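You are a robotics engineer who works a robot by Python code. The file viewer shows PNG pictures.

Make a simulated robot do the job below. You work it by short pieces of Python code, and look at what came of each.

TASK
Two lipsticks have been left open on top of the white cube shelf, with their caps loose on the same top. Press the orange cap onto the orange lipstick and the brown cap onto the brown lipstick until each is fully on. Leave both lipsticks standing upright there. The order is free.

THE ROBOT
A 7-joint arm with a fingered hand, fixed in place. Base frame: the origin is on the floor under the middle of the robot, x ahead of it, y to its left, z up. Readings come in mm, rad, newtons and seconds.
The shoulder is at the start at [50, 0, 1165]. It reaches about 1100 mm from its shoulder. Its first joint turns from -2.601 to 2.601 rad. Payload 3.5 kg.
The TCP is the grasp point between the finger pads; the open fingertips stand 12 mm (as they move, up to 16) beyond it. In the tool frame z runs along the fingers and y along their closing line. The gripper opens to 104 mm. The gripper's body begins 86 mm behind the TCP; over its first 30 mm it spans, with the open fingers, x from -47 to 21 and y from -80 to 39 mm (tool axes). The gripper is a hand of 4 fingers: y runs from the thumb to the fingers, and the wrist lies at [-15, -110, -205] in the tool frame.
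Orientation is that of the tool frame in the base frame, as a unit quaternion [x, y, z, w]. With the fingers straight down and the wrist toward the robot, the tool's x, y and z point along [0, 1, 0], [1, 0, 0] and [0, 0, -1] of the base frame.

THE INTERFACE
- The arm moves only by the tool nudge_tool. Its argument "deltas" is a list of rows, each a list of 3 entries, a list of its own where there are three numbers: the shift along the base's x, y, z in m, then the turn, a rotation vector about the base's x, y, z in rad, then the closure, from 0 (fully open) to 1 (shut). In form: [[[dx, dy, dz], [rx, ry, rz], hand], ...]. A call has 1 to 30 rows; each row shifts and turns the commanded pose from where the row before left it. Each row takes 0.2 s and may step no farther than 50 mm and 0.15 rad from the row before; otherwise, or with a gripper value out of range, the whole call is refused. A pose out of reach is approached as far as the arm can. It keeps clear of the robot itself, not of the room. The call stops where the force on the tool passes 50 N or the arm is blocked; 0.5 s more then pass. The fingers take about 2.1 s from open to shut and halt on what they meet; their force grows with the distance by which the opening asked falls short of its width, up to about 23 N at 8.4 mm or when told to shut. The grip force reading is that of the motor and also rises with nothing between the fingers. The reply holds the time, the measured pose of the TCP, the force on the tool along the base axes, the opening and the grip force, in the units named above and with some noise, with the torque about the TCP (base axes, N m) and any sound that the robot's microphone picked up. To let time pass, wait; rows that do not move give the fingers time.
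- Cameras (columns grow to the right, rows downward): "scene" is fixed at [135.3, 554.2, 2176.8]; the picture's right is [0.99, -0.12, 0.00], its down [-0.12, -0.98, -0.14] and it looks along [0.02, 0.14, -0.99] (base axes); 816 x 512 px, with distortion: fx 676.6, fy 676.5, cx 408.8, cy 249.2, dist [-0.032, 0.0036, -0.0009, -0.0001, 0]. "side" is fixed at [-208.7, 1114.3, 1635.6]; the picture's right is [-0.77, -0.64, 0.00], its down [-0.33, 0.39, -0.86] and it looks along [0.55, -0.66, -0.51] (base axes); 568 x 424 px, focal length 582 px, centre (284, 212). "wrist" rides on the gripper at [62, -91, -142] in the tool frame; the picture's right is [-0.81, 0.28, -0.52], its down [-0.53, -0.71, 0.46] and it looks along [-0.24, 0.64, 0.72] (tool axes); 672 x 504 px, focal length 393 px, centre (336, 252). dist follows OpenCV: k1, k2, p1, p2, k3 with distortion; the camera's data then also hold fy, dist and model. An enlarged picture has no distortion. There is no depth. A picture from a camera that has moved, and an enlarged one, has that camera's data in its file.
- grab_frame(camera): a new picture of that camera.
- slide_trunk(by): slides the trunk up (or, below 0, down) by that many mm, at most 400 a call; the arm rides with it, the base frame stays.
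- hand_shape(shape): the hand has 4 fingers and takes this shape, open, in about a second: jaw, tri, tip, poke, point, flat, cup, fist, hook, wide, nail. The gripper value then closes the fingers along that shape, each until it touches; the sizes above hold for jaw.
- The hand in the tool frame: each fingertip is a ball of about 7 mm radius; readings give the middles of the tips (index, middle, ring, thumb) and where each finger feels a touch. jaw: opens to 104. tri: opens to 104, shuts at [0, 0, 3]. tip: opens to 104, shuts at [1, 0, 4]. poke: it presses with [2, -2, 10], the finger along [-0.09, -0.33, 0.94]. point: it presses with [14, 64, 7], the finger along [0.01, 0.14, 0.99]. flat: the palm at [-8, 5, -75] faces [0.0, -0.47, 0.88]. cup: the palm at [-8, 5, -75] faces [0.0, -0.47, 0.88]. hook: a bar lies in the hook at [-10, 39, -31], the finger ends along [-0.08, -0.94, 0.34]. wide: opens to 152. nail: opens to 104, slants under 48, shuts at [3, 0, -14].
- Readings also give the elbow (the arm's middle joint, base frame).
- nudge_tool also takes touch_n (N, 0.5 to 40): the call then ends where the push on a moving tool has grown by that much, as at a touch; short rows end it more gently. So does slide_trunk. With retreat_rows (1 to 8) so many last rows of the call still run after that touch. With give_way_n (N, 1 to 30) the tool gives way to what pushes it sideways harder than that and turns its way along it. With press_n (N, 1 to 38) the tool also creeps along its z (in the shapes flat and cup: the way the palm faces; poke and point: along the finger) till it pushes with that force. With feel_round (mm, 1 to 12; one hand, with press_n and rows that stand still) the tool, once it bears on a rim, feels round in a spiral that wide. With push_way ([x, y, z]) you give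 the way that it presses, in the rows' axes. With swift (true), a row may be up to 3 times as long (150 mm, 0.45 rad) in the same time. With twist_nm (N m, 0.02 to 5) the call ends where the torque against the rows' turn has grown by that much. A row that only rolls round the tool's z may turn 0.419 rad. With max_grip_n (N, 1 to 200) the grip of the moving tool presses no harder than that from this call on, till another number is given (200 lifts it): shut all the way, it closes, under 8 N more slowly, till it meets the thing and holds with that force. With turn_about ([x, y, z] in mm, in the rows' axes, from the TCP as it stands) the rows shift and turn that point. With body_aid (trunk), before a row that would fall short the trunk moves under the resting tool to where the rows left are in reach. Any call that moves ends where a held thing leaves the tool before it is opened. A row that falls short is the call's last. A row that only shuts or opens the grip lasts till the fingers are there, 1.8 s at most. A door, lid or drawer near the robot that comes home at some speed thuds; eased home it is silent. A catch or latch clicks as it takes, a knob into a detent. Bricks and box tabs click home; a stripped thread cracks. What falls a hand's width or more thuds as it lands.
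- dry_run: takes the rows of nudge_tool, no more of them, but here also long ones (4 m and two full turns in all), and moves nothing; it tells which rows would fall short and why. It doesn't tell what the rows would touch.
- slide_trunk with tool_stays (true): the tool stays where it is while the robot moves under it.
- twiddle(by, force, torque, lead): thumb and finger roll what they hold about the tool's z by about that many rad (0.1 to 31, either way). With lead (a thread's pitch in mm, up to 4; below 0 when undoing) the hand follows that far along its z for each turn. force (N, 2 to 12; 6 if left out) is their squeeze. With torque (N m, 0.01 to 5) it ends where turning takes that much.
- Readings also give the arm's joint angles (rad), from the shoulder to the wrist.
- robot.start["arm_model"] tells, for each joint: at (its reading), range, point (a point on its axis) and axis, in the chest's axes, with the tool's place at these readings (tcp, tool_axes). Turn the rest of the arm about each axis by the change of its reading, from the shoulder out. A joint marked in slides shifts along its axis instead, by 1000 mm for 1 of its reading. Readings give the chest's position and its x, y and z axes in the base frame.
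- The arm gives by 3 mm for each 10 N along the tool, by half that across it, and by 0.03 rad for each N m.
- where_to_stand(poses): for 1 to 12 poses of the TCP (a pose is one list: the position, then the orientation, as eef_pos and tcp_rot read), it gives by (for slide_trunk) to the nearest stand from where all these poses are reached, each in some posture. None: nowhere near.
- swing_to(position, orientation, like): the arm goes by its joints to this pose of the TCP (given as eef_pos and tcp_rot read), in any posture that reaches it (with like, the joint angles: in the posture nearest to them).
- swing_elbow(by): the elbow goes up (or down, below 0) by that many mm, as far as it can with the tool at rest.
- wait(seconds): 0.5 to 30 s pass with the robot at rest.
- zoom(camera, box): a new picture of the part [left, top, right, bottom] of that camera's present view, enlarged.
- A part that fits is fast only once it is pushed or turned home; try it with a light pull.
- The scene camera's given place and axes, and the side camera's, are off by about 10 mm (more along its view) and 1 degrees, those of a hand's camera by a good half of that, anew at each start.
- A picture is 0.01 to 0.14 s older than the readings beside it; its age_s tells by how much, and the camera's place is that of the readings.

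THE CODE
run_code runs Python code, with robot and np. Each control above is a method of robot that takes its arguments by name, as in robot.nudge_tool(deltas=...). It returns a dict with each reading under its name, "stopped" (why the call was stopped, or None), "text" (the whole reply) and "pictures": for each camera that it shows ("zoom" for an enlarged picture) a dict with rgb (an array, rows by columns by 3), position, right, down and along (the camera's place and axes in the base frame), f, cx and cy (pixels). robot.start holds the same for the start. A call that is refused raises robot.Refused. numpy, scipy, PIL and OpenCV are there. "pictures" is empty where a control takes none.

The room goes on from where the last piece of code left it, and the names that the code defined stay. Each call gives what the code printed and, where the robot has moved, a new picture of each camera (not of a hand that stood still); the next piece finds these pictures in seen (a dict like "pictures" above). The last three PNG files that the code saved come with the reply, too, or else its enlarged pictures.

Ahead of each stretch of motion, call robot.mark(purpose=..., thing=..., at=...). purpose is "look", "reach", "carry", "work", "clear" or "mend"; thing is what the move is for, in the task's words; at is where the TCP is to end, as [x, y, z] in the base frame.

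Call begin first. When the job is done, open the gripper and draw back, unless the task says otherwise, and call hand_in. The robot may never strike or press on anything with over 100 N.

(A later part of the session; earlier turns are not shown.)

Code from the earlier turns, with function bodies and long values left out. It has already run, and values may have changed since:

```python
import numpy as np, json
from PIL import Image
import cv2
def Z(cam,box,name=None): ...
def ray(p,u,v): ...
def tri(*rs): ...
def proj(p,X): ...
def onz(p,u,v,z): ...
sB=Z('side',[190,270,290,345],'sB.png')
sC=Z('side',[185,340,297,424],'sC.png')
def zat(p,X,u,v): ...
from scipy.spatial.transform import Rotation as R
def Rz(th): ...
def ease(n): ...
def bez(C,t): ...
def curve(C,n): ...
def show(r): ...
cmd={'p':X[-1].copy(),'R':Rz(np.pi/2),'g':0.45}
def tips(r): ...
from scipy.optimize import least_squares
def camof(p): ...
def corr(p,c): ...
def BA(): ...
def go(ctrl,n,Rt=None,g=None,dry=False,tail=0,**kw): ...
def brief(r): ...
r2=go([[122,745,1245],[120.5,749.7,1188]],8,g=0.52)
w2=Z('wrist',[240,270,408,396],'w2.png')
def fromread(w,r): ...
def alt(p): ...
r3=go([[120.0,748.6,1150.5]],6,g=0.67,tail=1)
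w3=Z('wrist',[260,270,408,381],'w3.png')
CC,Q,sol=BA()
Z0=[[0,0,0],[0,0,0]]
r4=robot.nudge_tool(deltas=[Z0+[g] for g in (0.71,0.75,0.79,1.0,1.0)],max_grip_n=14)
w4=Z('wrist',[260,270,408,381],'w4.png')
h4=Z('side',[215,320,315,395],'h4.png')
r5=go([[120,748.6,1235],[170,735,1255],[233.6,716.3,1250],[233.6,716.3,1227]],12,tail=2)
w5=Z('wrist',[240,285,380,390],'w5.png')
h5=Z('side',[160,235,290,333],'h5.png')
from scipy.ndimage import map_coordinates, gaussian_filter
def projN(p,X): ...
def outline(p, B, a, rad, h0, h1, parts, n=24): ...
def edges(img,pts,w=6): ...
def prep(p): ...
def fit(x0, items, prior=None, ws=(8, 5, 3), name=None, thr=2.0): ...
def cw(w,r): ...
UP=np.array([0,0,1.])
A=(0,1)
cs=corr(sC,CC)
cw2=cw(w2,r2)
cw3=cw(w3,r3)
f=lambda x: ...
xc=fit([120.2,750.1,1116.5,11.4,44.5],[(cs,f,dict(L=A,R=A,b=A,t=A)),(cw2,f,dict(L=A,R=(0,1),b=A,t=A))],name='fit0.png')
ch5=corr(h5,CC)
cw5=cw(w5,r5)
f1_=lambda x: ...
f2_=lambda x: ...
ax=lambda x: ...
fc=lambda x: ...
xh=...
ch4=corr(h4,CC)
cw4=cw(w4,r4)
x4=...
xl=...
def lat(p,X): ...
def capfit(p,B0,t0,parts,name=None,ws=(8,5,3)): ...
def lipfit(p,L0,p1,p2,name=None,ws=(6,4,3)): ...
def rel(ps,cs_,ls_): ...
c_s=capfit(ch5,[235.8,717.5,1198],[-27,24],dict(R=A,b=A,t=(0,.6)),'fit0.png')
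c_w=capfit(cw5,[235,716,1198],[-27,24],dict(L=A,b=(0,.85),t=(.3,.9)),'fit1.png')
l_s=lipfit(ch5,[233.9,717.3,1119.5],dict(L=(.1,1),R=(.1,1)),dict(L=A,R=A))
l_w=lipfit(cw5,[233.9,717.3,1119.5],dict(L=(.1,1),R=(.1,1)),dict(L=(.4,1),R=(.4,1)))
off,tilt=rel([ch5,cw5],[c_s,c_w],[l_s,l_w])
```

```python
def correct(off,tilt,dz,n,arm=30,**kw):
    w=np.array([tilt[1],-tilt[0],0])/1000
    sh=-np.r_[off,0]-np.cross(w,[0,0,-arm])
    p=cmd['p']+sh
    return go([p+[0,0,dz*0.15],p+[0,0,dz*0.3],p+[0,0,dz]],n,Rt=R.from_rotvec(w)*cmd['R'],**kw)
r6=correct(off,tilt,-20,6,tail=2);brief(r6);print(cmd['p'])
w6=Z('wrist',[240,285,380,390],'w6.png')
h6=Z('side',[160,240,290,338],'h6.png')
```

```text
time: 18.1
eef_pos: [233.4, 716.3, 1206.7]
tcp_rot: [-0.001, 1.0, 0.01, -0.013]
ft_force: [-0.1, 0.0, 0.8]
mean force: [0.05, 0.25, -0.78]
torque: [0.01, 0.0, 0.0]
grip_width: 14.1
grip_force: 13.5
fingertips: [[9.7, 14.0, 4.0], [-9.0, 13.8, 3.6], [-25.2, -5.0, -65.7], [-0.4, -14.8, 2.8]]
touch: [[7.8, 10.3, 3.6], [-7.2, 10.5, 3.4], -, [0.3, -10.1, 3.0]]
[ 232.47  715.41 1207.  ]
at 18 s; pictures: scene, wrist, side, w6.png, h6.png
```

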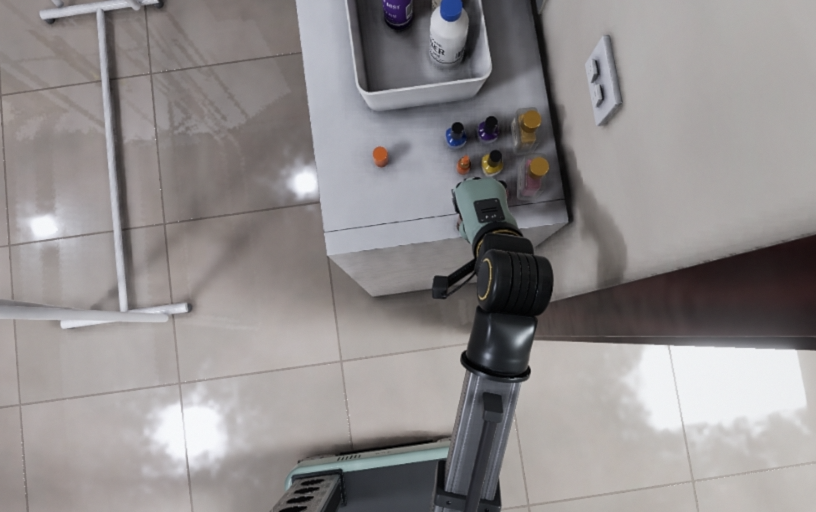

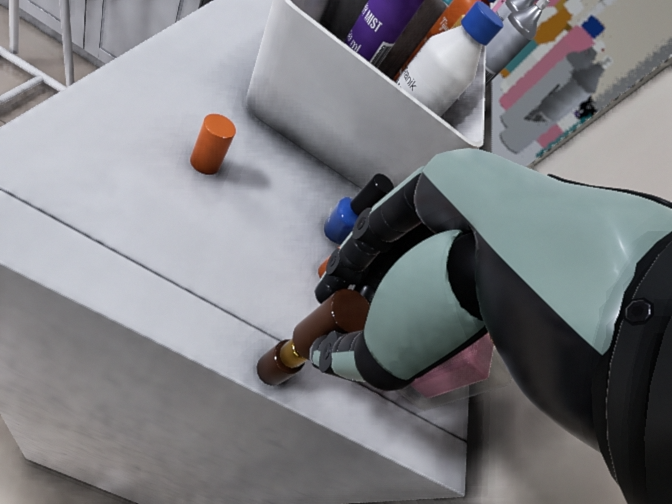

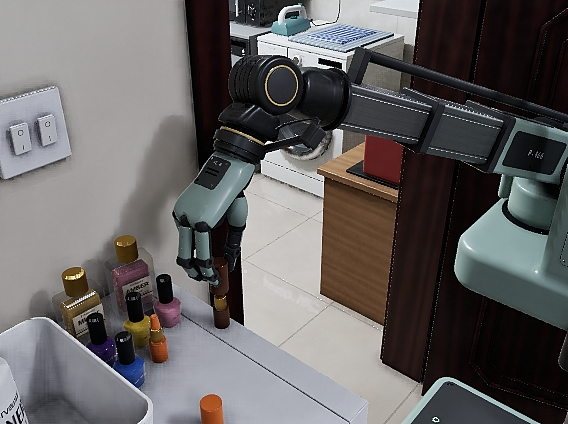

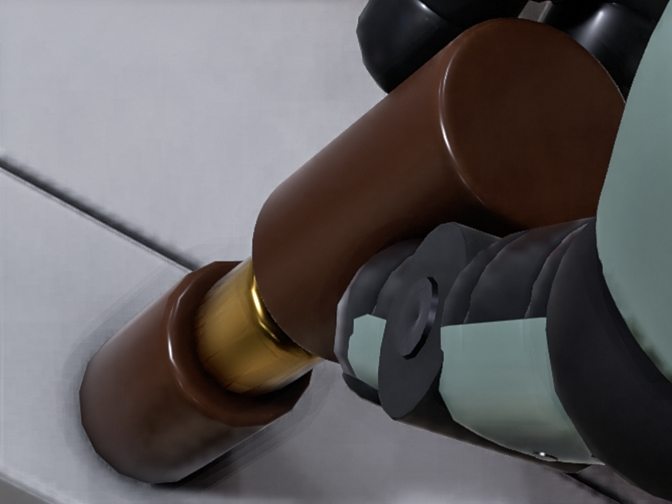

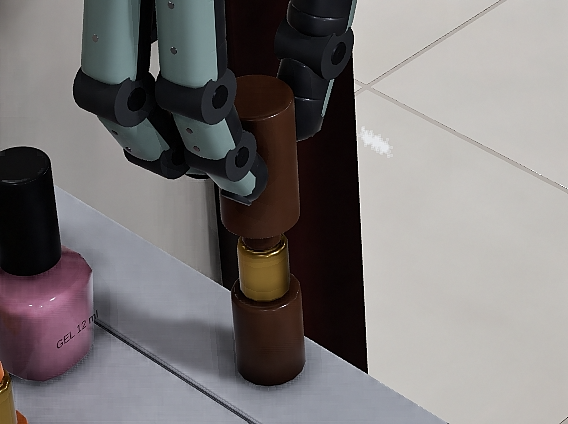

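```python
ch6=corr(h6,CC);cw6=cw(w6,r6)
c_s=capfit(ch6,[234.2,717.8,1177],[0,0],dict(R=A,b=A,t=(0,.6)),'fit0.png')
c_w=capfit(cw6,[233.5,717.5,1177],[-5,-5],dict(L=A,b=(0,.85),t=(.3,.9)),'fit1.png')
l_s=lipfit(ch6,[233.9,717.3,1119.5],dict(L=(.1,1),R=(.1,1)),dict(L=A,R=A))
l_w=lipfit(cw6,[233.9,717.3,1119.5],dict(L=(.1,1),R=(.1,1)),dict(L=(.4,1),R=(.4,1)),'fit2.png')
print(c_s,c_w,l_s,l_w)
off,tilt=rel([ch6,cw6],[c_s,c_w],[l_s,l_w]);print(off,tilt)
```

```text
rms px 0.43897177678860977
rms px 0.8410599343773109
rms px 0.5893841854013301
rms px 1.3115975815236034
[ 233.2   717.91 1177.91    1.58   -9.73] [ 232.65  717.55 1177.69  -11.1   -15.76] [ 233.92  717.33 1119.5    10.43    7.57] [ 233.16  717.77 1119.5    10.24    7.47]
lateral [ 0.04 -0.33] [ 6.24 -1.53]
[-0.27  0.19] [-4.4  -4.44]
at 18 s; pictures: fit0.png, fit1.png, fit2.png
```

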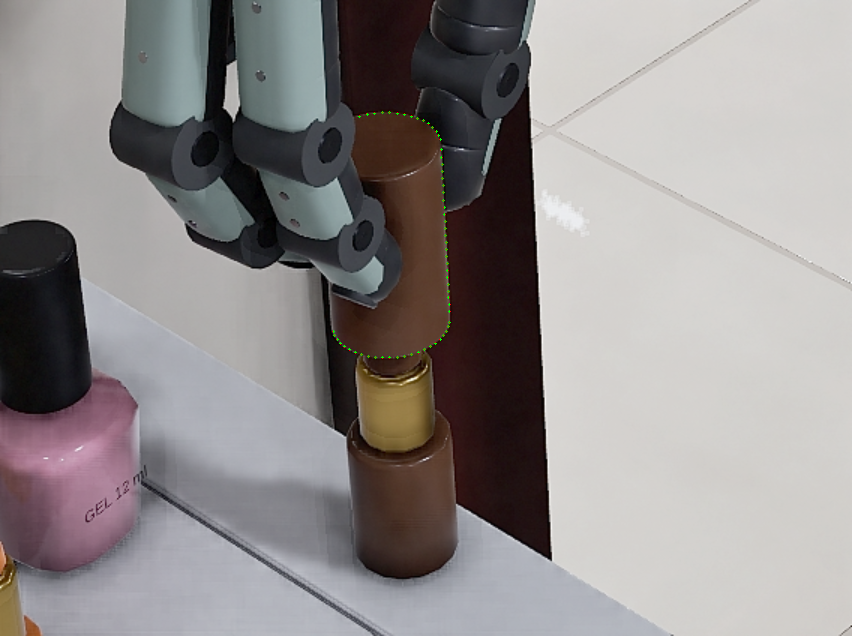

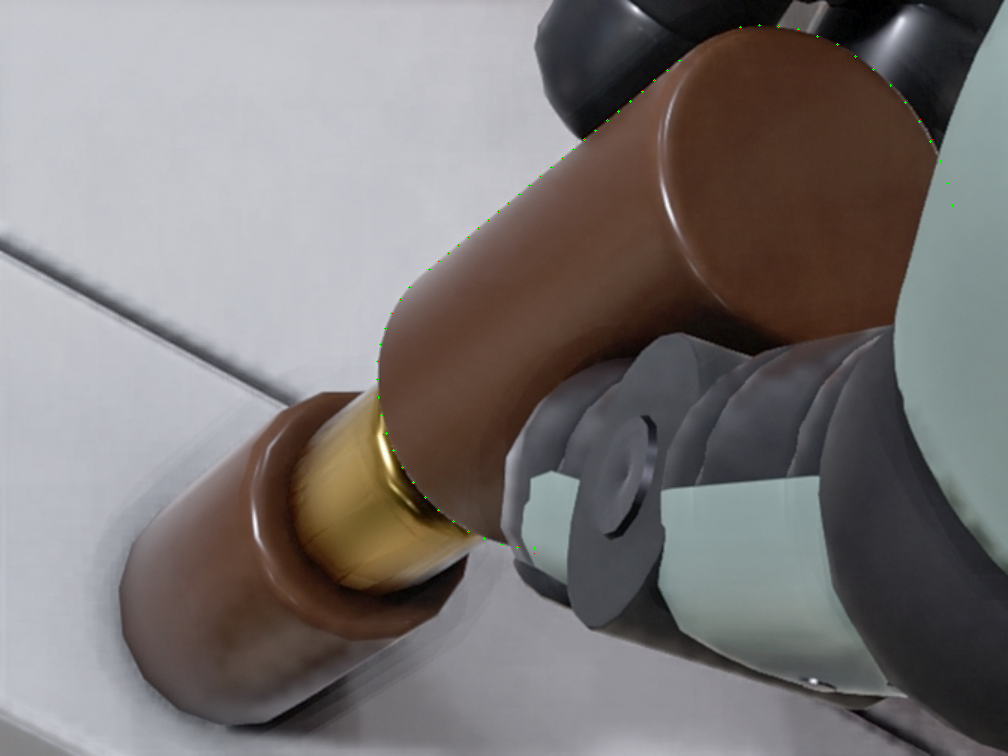

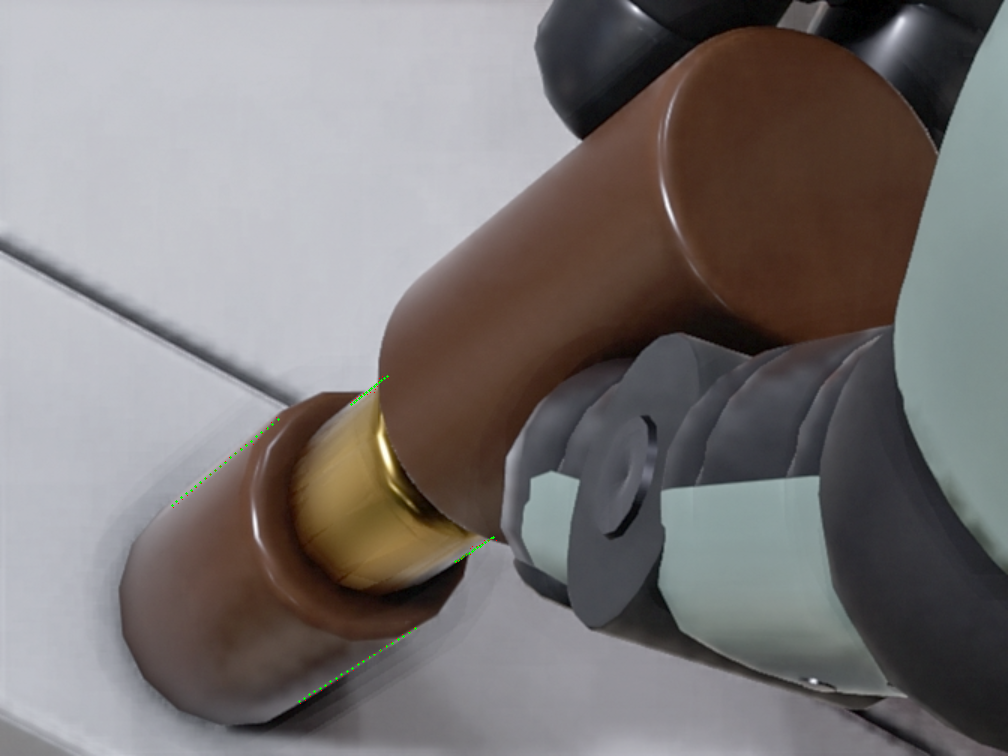

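```python
robot.mark(purpose='work',thing='brown cap onto the brown lipstick',at=[233.4,716.3,1176])
rows=[[[0.00025/12,-0.00015/12,-0.003],[0,0,0],1.0] for i in range(12)]
r7=robot.nudge_tool(deltas=rows,touch_n=4,max_grip_n=20);brief(r7)
w7=Z('wrist',[240,285,380,390],'w7.png')
h7=Z('side',[160,240,290,338],'h7.png')
```

```text
time: 21.0
eef_pos: [233.2, 716.0, 1179.8]
tcp_rot: [-0.001, 1.0, 0.01, -0.013]
ft_force: [0.7, 0.7, 2.1]
torque: [0.01, 0.01, -0.01]
grip_width: 11.8
grip_force: 20.3
fingertips: [[9.7, 14.0, 4.0], [-10.0, 14.3, 4.3], [-24.8, -3.5, -65.2], [-1.6, -15.4, 3.7]]
touch: [[6.4, 9.4, 3.3], [-7.3, 10.2, 3.2], -, [-0.4, -9.8, 2.4]]
stopped in row 12: the force on the tool changed by as much as was asked; the commanded pose now lies on the row's line, as far along as the tool got
at 21 s; pictures: scene, wrist, side, w7.png, h7.png
```

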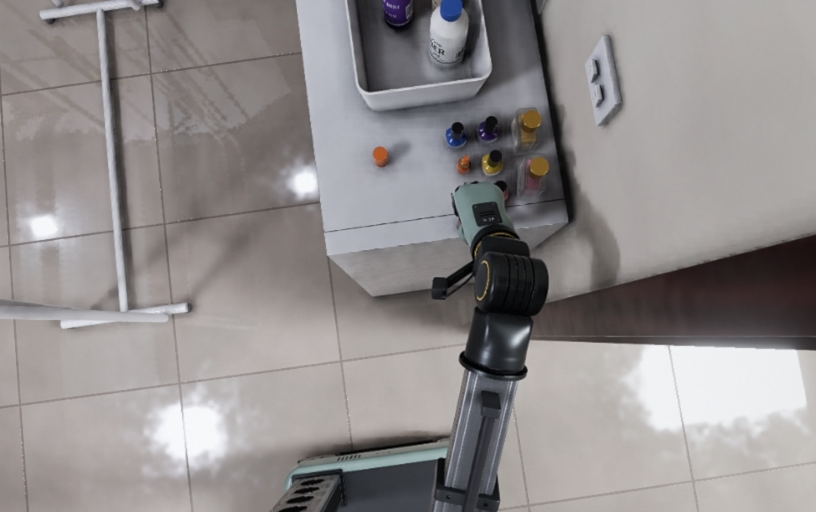

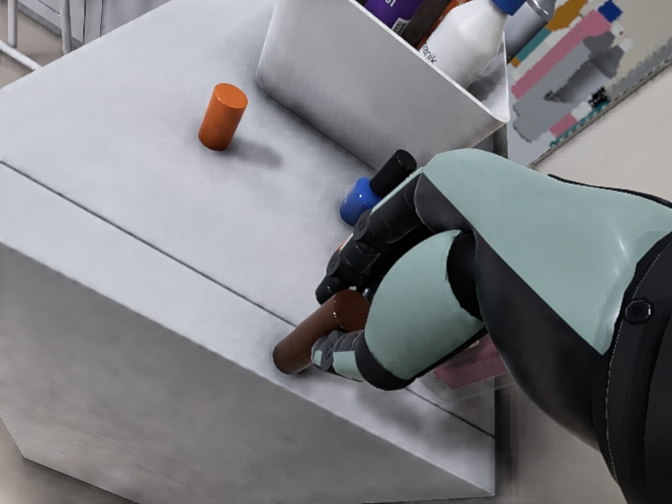

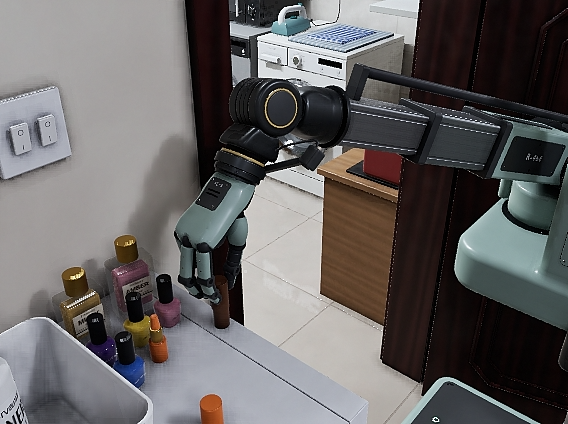

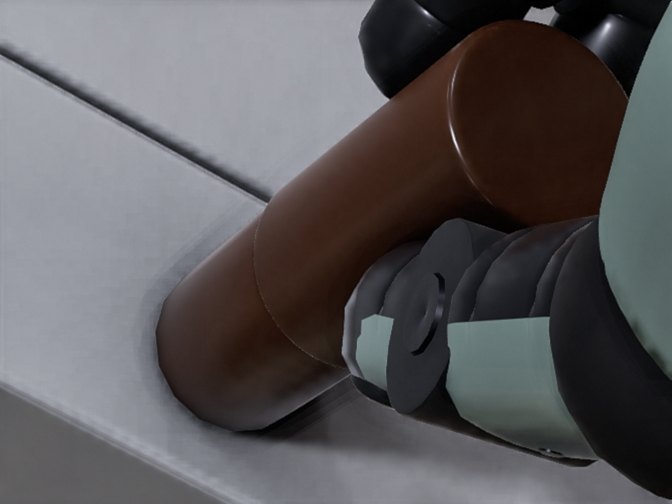

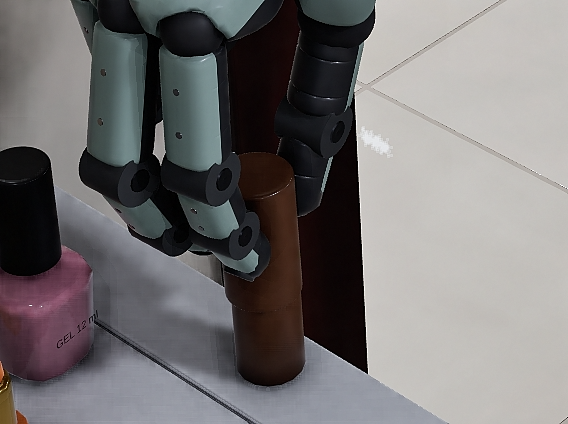

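```python
ch7=corr(h7,CC)
c7=capfit(ch7,[233.5,717.5,1151],[0,0],dict(R=A,b=A,t=(0,.6)));print('before',c7)
fs=lambda x:(np.array([233.92,717.33,1119.5]),UP,10.4,0,x[0])
rows=[[[0,0,-0.0012],[0,0,0],1.0] for i in range(10)]
r8=robot.nudge_tool(deltas=rows,touch_n=16);brief(r8)
w8=Z('wrist',[240,285,380,390],'w8.png')
h8=Z('side',[175,268,270,339],'h8.png')
c8=capfit(corr(h8,CC),[233.5,717.5,1148.5],[0,0],dict(R=A,b=A,t=(0,.6)),'fit0.png',ws=(12,6,3));print('after',c8)
```

```text
rms px 0.571930621680418
before [ 233.62  718.1  1150.32   15.35    9.22]
time: 23.6
eef_pos: [233.0, 715.8, 1178.4]
tcp_rot: [-0.001, 1.0, 0.014, -0.012]
ft_force: [0.8, -0.4, 3.9]
torque: [0.03, -0.04, 0.0]
grip_width: 13.3
grip_force: 19.3
fingertips: [[9.7, 14.0, 4.0], [-10.3, 14.2, 3.0], [-24.8, -3.5, -65.2], [-1.6, -15.4, 3.7]]
touch: [[8.1, 9.9, 3.7], [-6.0, 10.8, 3.6], -, [0.6, -9.1, 3.0]]
heard: snap
stopped in row 10: the force on the tool changed by as much as was asked; the commanded pose now lies on the row's line, as far along as the tool got
rms px 0.8126588226533067
after [ 233.01  717.93 1150.36    6.58    0.59]
at 24 s; pictures: scene, wrist, side, w8.png, h8.png, fit0.png
```

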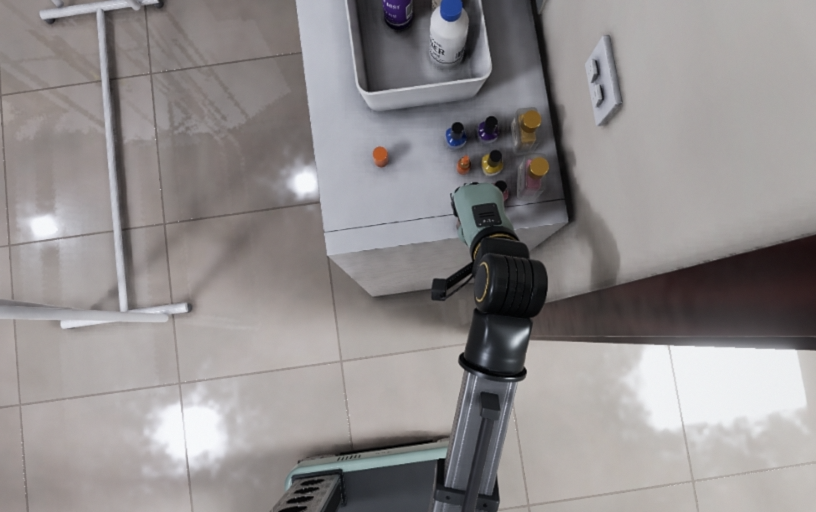

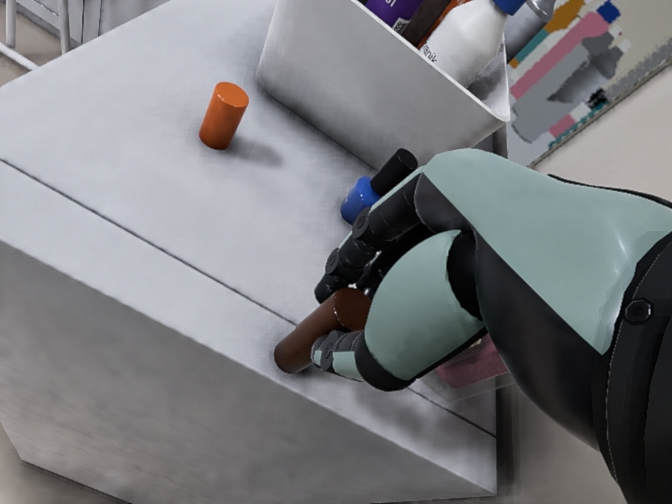

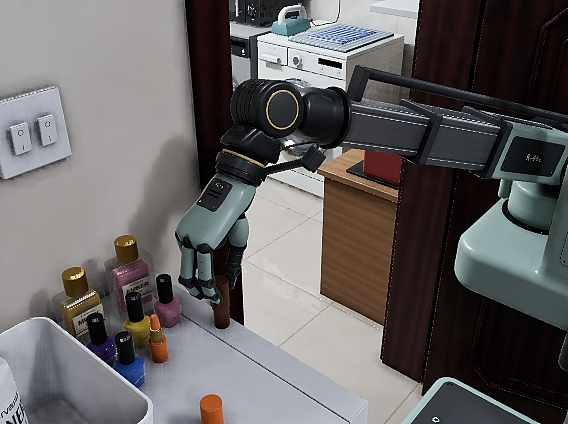

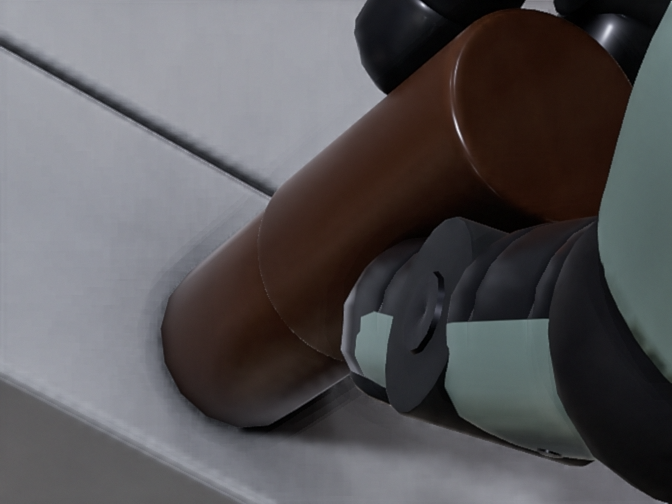

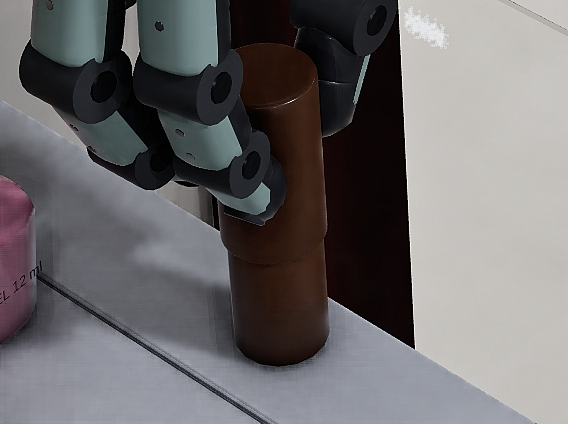

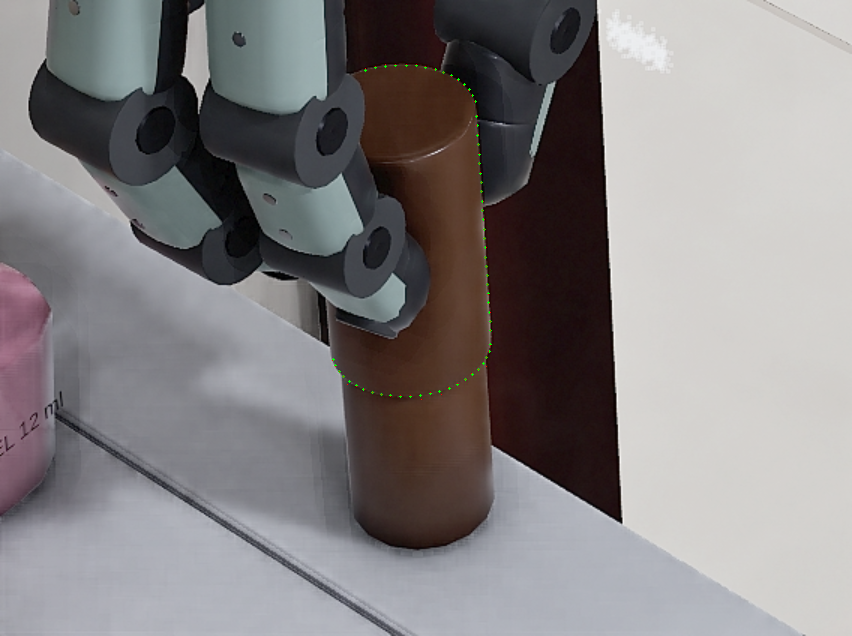

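```python
cB=corr(sB,CC)
for z in (1147,1148,1149,1150,1151):
    o=outline(cB,np.array([233.92,717.33,z]),UP,10.4,0,0,'bt');print(z,o['b'][:,1].max().round(1),o['t'][[0,3,-4,-1]].round(0).tolist())
a=cv2.resize((np.power(sB['rgb'][160:350,100:260]/255.,.55)*255).astype(np.uint8),None,fx=4,fy=4,interpolation=cv2.INTER_CUBIC);b=a.copy()
t=np.linspace(0,2*np.pi,60)
for z,col in((1150.3,(0,255,0)),(1119.5,(0,255,255))):
    for q in projN(cB,np.c_[233.92+10.4*np.cos(t),717.33+10.4*np.sin(t),z+0*t]): cv2.circle(b,(int((q[0]-100)*4),int((q[1]-160)*4)),1,col,-1)
Image.fromarray(np.hstack([a,b])).save('sh.png')
```

```text
1147 244.5 [[221.0, 208.0], [215.0, 198.0], [135.0, 205.0], [130.0, 216.0]]
1148 241.0 [[220.0, 204.0], [214.0, 194.0], [135.0, 201.0], [130.0, 212.0]]
1149 237.6 [[220.0, 201.0], [214.0, 191.0], [134.0, 198.0], [130.0, 209.0]]
1150 234.2 [[220.0, 197.0], [214.0, 187.0], [134.0, 194.0], [130.0, 205.0]]
1151 230.8 [[220.0, 194.0], [214.0, 184.0], [134.0, 191.0], [129.0, 202.0]]
at 24 s; pictures: sh.png
```

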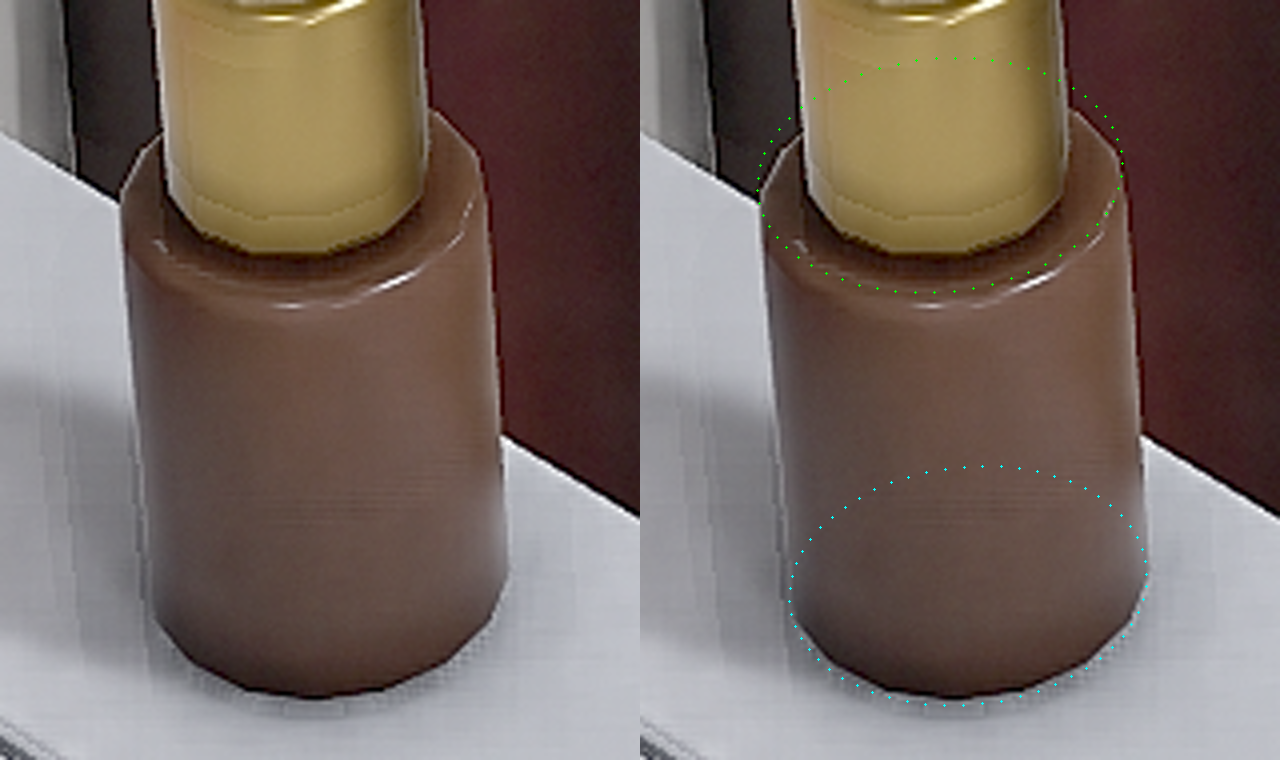

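```python
cmd['p']=np.array([232.7,715.3,1178.0])
robot.mark(purpose='clear',thing='brown lipstick',at=[233,716,1215])
r9=robot.nudge_tool(deltas=[[[0,0,0.0007],[0,0,0],0.80],Z0+[0.74],Z0+[0.66],[[0,0,0.004],[0,0,0],0.62],[[0,0,0.012],[0,0,0],0.6],[[0,0,0.02],[0,0,0],0.58]]);brief(r9)
cmd['p']=cmd['p']+[0,0,36.7];cmd['g']=0.58
TH=np.radians(47.5)
print(go([[225,725,1245],[119.2,840.1,1245],[119.2,840.1,1184]],11,Rt=Rz(TH),g=0.55,dry=True)['text'])
h9=Z('side',[175,268,270,339],'h9.png')
```

```text
time: 27.0
eef_pos: [234.4, 715.0, 1213.7]
tcp_rot: [0.0, 1.0, 0.013, -0.012]
ft_force: [0.1, 0.0, 0.6]
torque: [-0.01, 0.01, -0.01]
grip_width: 42.5
grip_force: 0.0
fingertips: [[9.5, 28.9, 4.4], [-8.9, 29.6, 4.0], [-24.6, -6.7, -56.3], [-1.2, -28.7, 2.5]]
every row is in reach
fingertips at the last pose, as now bent (base frame): [[132.0, 868.0, 1179.0], [146.0, 856.0, 1179.0], [133.0, 818.0, 1239.0], [100.0, 818.0, 1180.0]]
at 27 s; pictures: scene, wrist, side, h9.png
```

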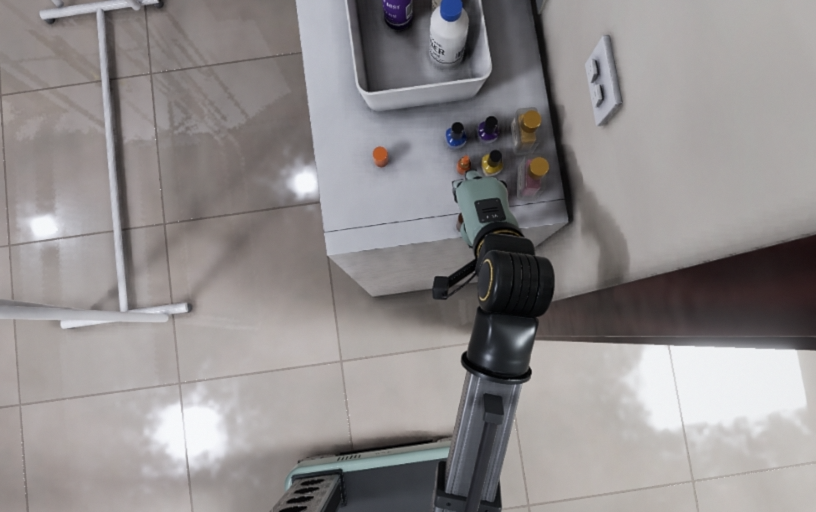

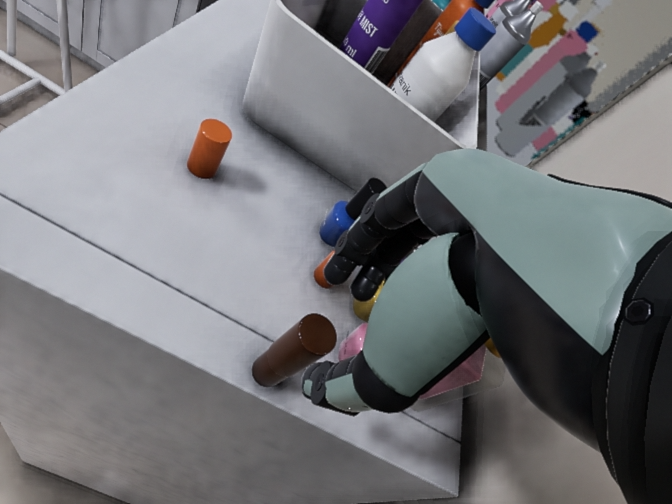

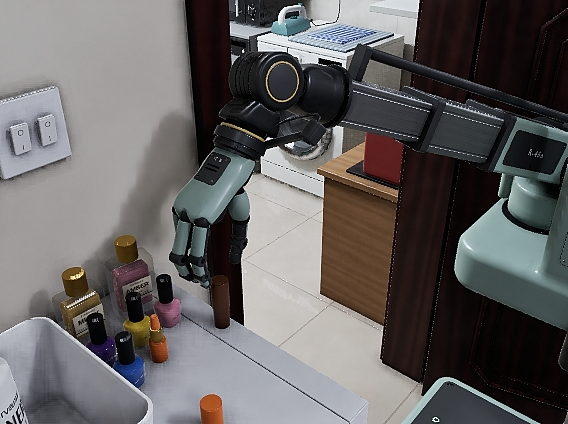

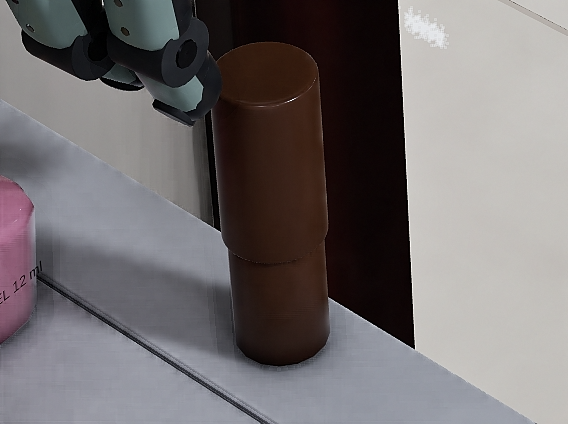

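```python
robot.mark(purpose='reach',thing='orange cap',at=[119.2,840.1,1152])
r10=go([[222,728,1245],[119.0,839.9,1245],[119.0,839.9,1184]],11,Rt=Rz(TH),g=0.56,tail=1);brief(r10)
w10=Z('wrist',[240,280,388,391],'w10.png')
h10=Z('side',[160,339,274,424],'h10.png')
cw10=cw(w10,r10);ch10=corr(h10,CC)
f3=lambda x:(np.r_[x[:2],1119.7],UP,11.46,0,41.5)
xo=fit([119.9,840.8],[(cw10,f3,dict(L=A,R=A,b=A,t=A))],ws=(16,8,3),name='fit0.png');print('wrist only',xo)
xo2=fit([119.9,840.8],[(cs,f3,dict(L=(.6,1),R=(.6,1),t=A))],ws=(8,5,3));print('side only',xo2)
```

```text
time: 29.8
eef_pos: [118.1, 838.9, 1182.6]
tcp_rot: [0.361, 0.933, 0.0, 0.0]
ft_force: [0.5, -1.0, -0.1]
torque: [0.03, 0.01, -0.01]
grip_width: 44.3
grip_force: 0.0
fingertips: [[9.5, 28.9, 4.4], [-9.1, 30.3, 4.2], [-24.6, -6.7, -56.3], [-0.3, -30.3, 3.3]]
rms px 0.8475349558199932
wrist only [118.73 839.41]
rms px 0.22252696142403225
side only [119.7 841.3]
at 30 s; pictures: scene, wrist, side, w10.png, h10.png, fit0.png
```

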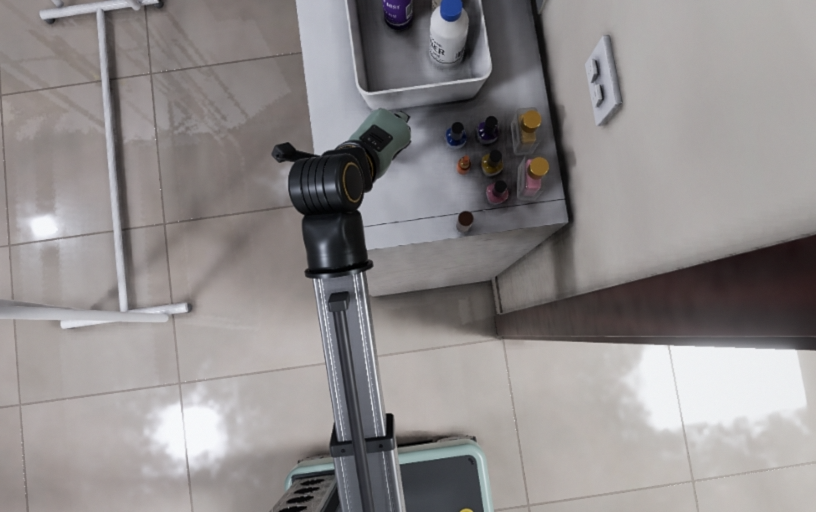

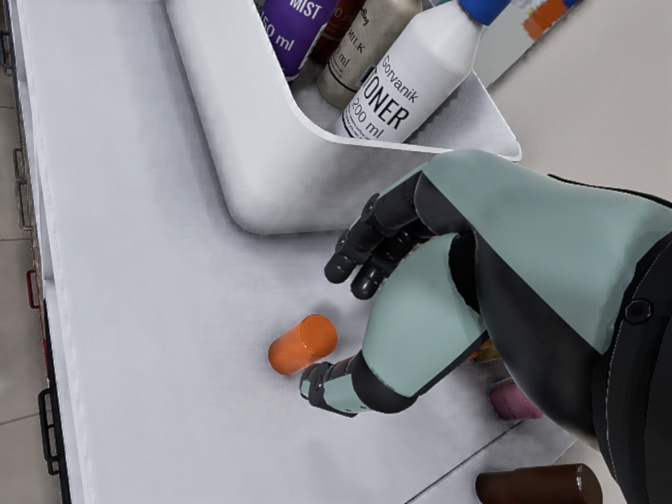

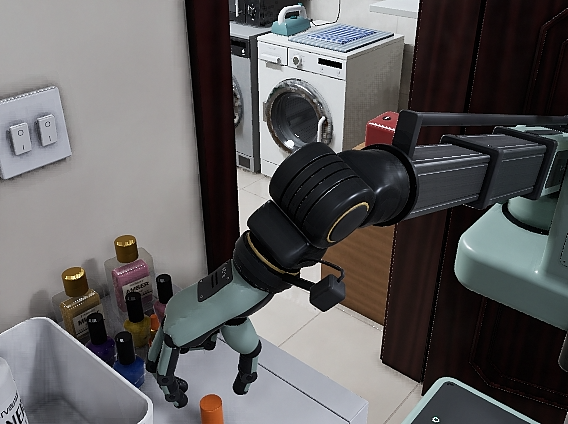

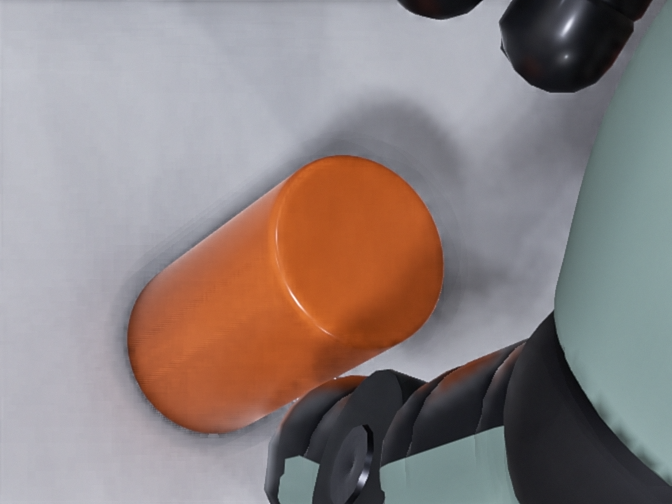

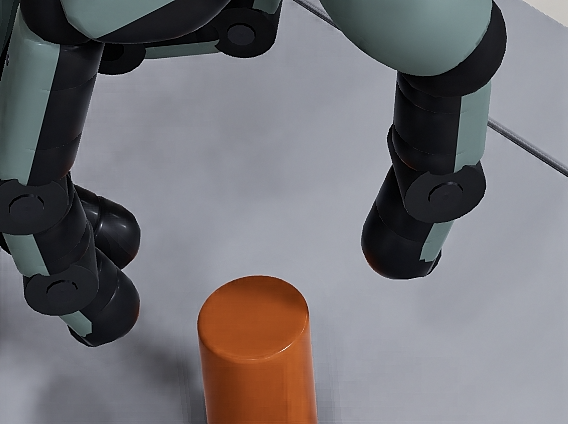

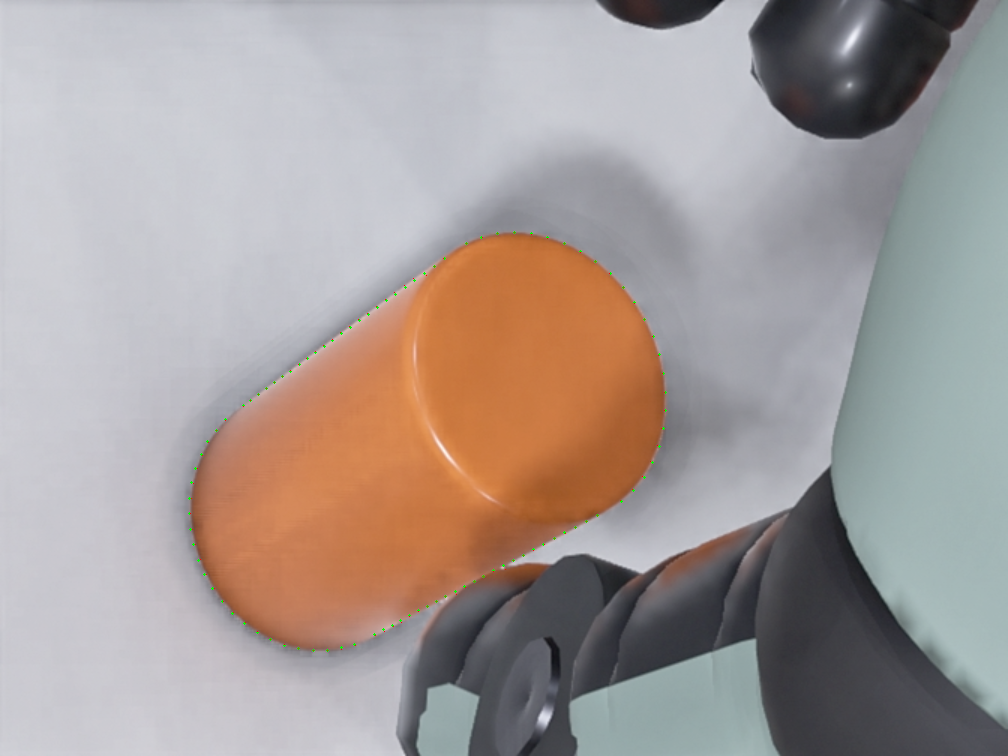

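```python
r11=go([[119.5,839.6,1153.5]],5,g=0.67,tail=1);brief(r11)
w11=Z('wrist',[260,270,408,381],'w11.png')
cw11=cw(w11,r11)
xo=fit([119.2,839.8],[(cw11,f3,dict(L=A,b=(0,.8),t=(.4,1)))],ws=(16,8,3),name='fit0.png')
print('cap in tool',R.from_quat(r11['tcp_rot']).inv().apply(np.r_[xo,1149.5]-r11['eef_pos']))
xo_=fit([120,750.3],[(cw3,f3,dict(L=A,b=(0,.8),t=(.4,1)))],ws=(16,8,3))
print('brown was',R.from_quat(r3['tcp_rot']).inv().apply(np.r_[xo_,1146.5]-r3['eef_pos']))
```

```text
time: 31.1
eef_pos: [120.6, 839.9, 1154.1]
tcp_rot: [0.362, 0.932, 0.0, -0.001]
ft_force: [0.8, 0.0, -0.2]
torque: [0.04, -0.01, -0.04]
grip_width: 35.3
grip_force: 0.0
fingertips: [[9.2, 23.8, 4.0], [-9.1, 23.8, 3.9], [-24.4, -7.5, -55.1], [-0.4, -23.8, 2.1]]
rms px 1.3462044690400798
cap in tool [-0.93  0.89  4.6 ]
rms px 1.017088119608825
brown was [0.4  0.72 3.5 ]
at 31 s; pictures: scene, wrist, side, w11.png, fit0.png
```

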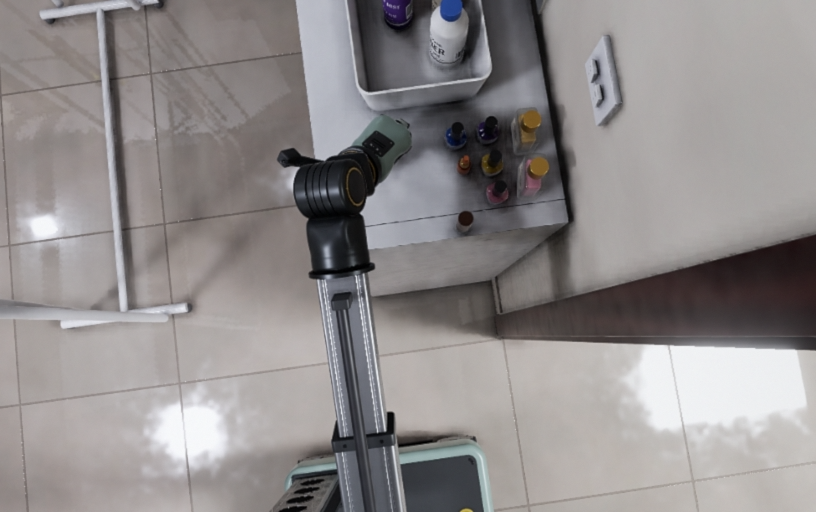

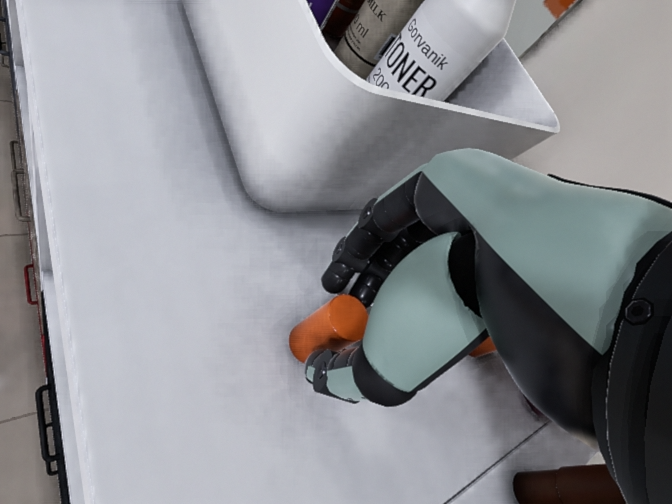

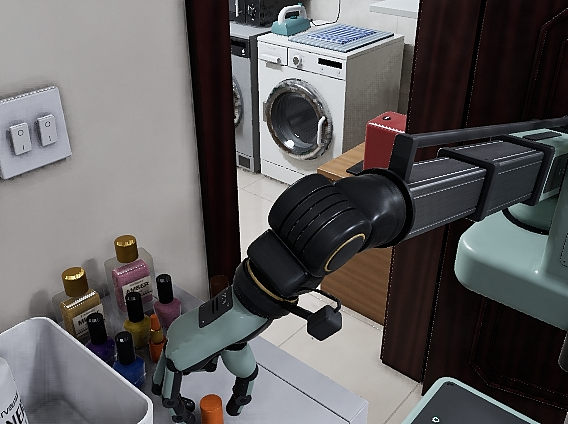

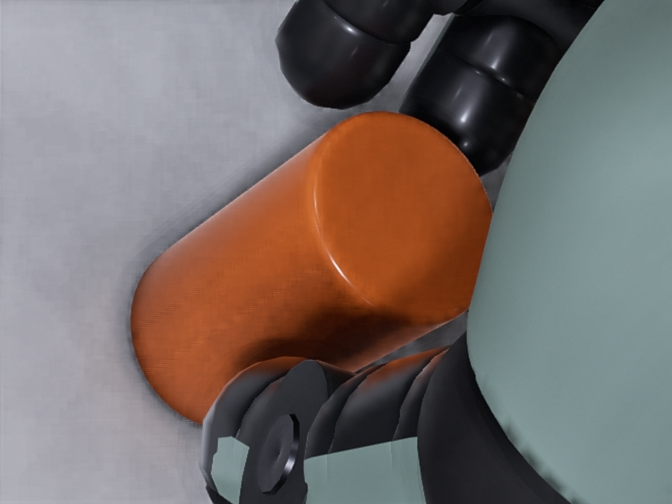

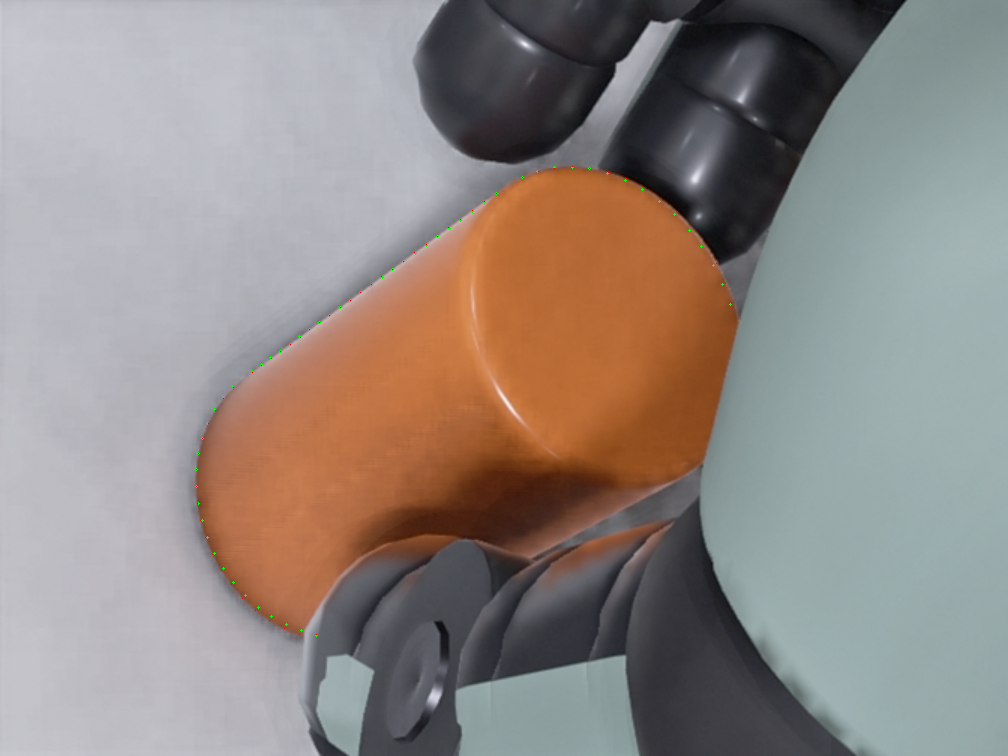

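```python
r12=robot.nudge_tool(deltas=[Z0+[g] for g in (0.71,0.75,0.79,1.0,1.0)],max_grip_n=18);cmd['g']=1.0;brief(r12)
w12=Z('wrist',[260,270,408,381])
ok=r12['grip_width']>9 and r12['grip_force']>10 and sum(t is not None and t!='-' for t in r12['touch'])>=3
print(ok,r12['touch'])
if ok:
    robot.mark(purpose='carry',thing='orange cap',at=[248,810,1184])
    r13=go([[119.5,839.6,1238],[180,825,1258],[247.2,809.4,1253],[247.2,809.4,1231]],12,tail=2);brief(r13)
    w13=Z('wrist',[232,285,380,396],'w13.png')
    h13=Z('side',[90,260,230,365],'h13.png')
```

```text
time: 33.4
eef_pos: [120.3, 840.0, 1153.6]
tcp_rot: [0.362, 0.932, 0.0, -0.001]
ft_force: [0.0, 0.4, 0.6]
mean force: [0.04, 0.08, -0.02]
torque: [0.02, -0.01, -0.02]
grip_width: 18.7
grip_force: 17.6
fingertips: [[7.6, 16.2, 4.0], [-8.7, 15.5, 3.1], [-25.2, -6.4, -63.3], [1.2, -13.9, 2.6]]
touch: [[5.7, 13.3, 3.1], [-7.4, 12.4, 2.7], -, [0.4, -8.1, 2.2]]
True [[5.7, 13.3, 3.1], [-7.4, 12.4, 2.7], None, [0.4, -8.1, 2.2]]
time: 36.6
eef_pos: [248.3, 809.6, 1228.0]
tcp_rot: [0.362, 0.932, 0.0, -0.001]
ft_force: [-0.3, 0.0, -0.3]
mean force: [0.44, 0.04, -0.27]
torque: [0.02, 0.02, 0.01]
grip_width: 19.6
grip_force: 12.6
fingertips: [[8.4, 14.4, 2.4], [-9.6, 17.3, 4.1], [-24.9, -3.7, -66.1], [1.1, -14.5, 2.3]]
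touch: [[5.5, 9.0, 3.0], [-8.7, 13.2, 4.2], -, [-0.2, -8.8, 2.0]]
at 37 s; pictures: scene, wrist, side, w13.png, h13.png
```

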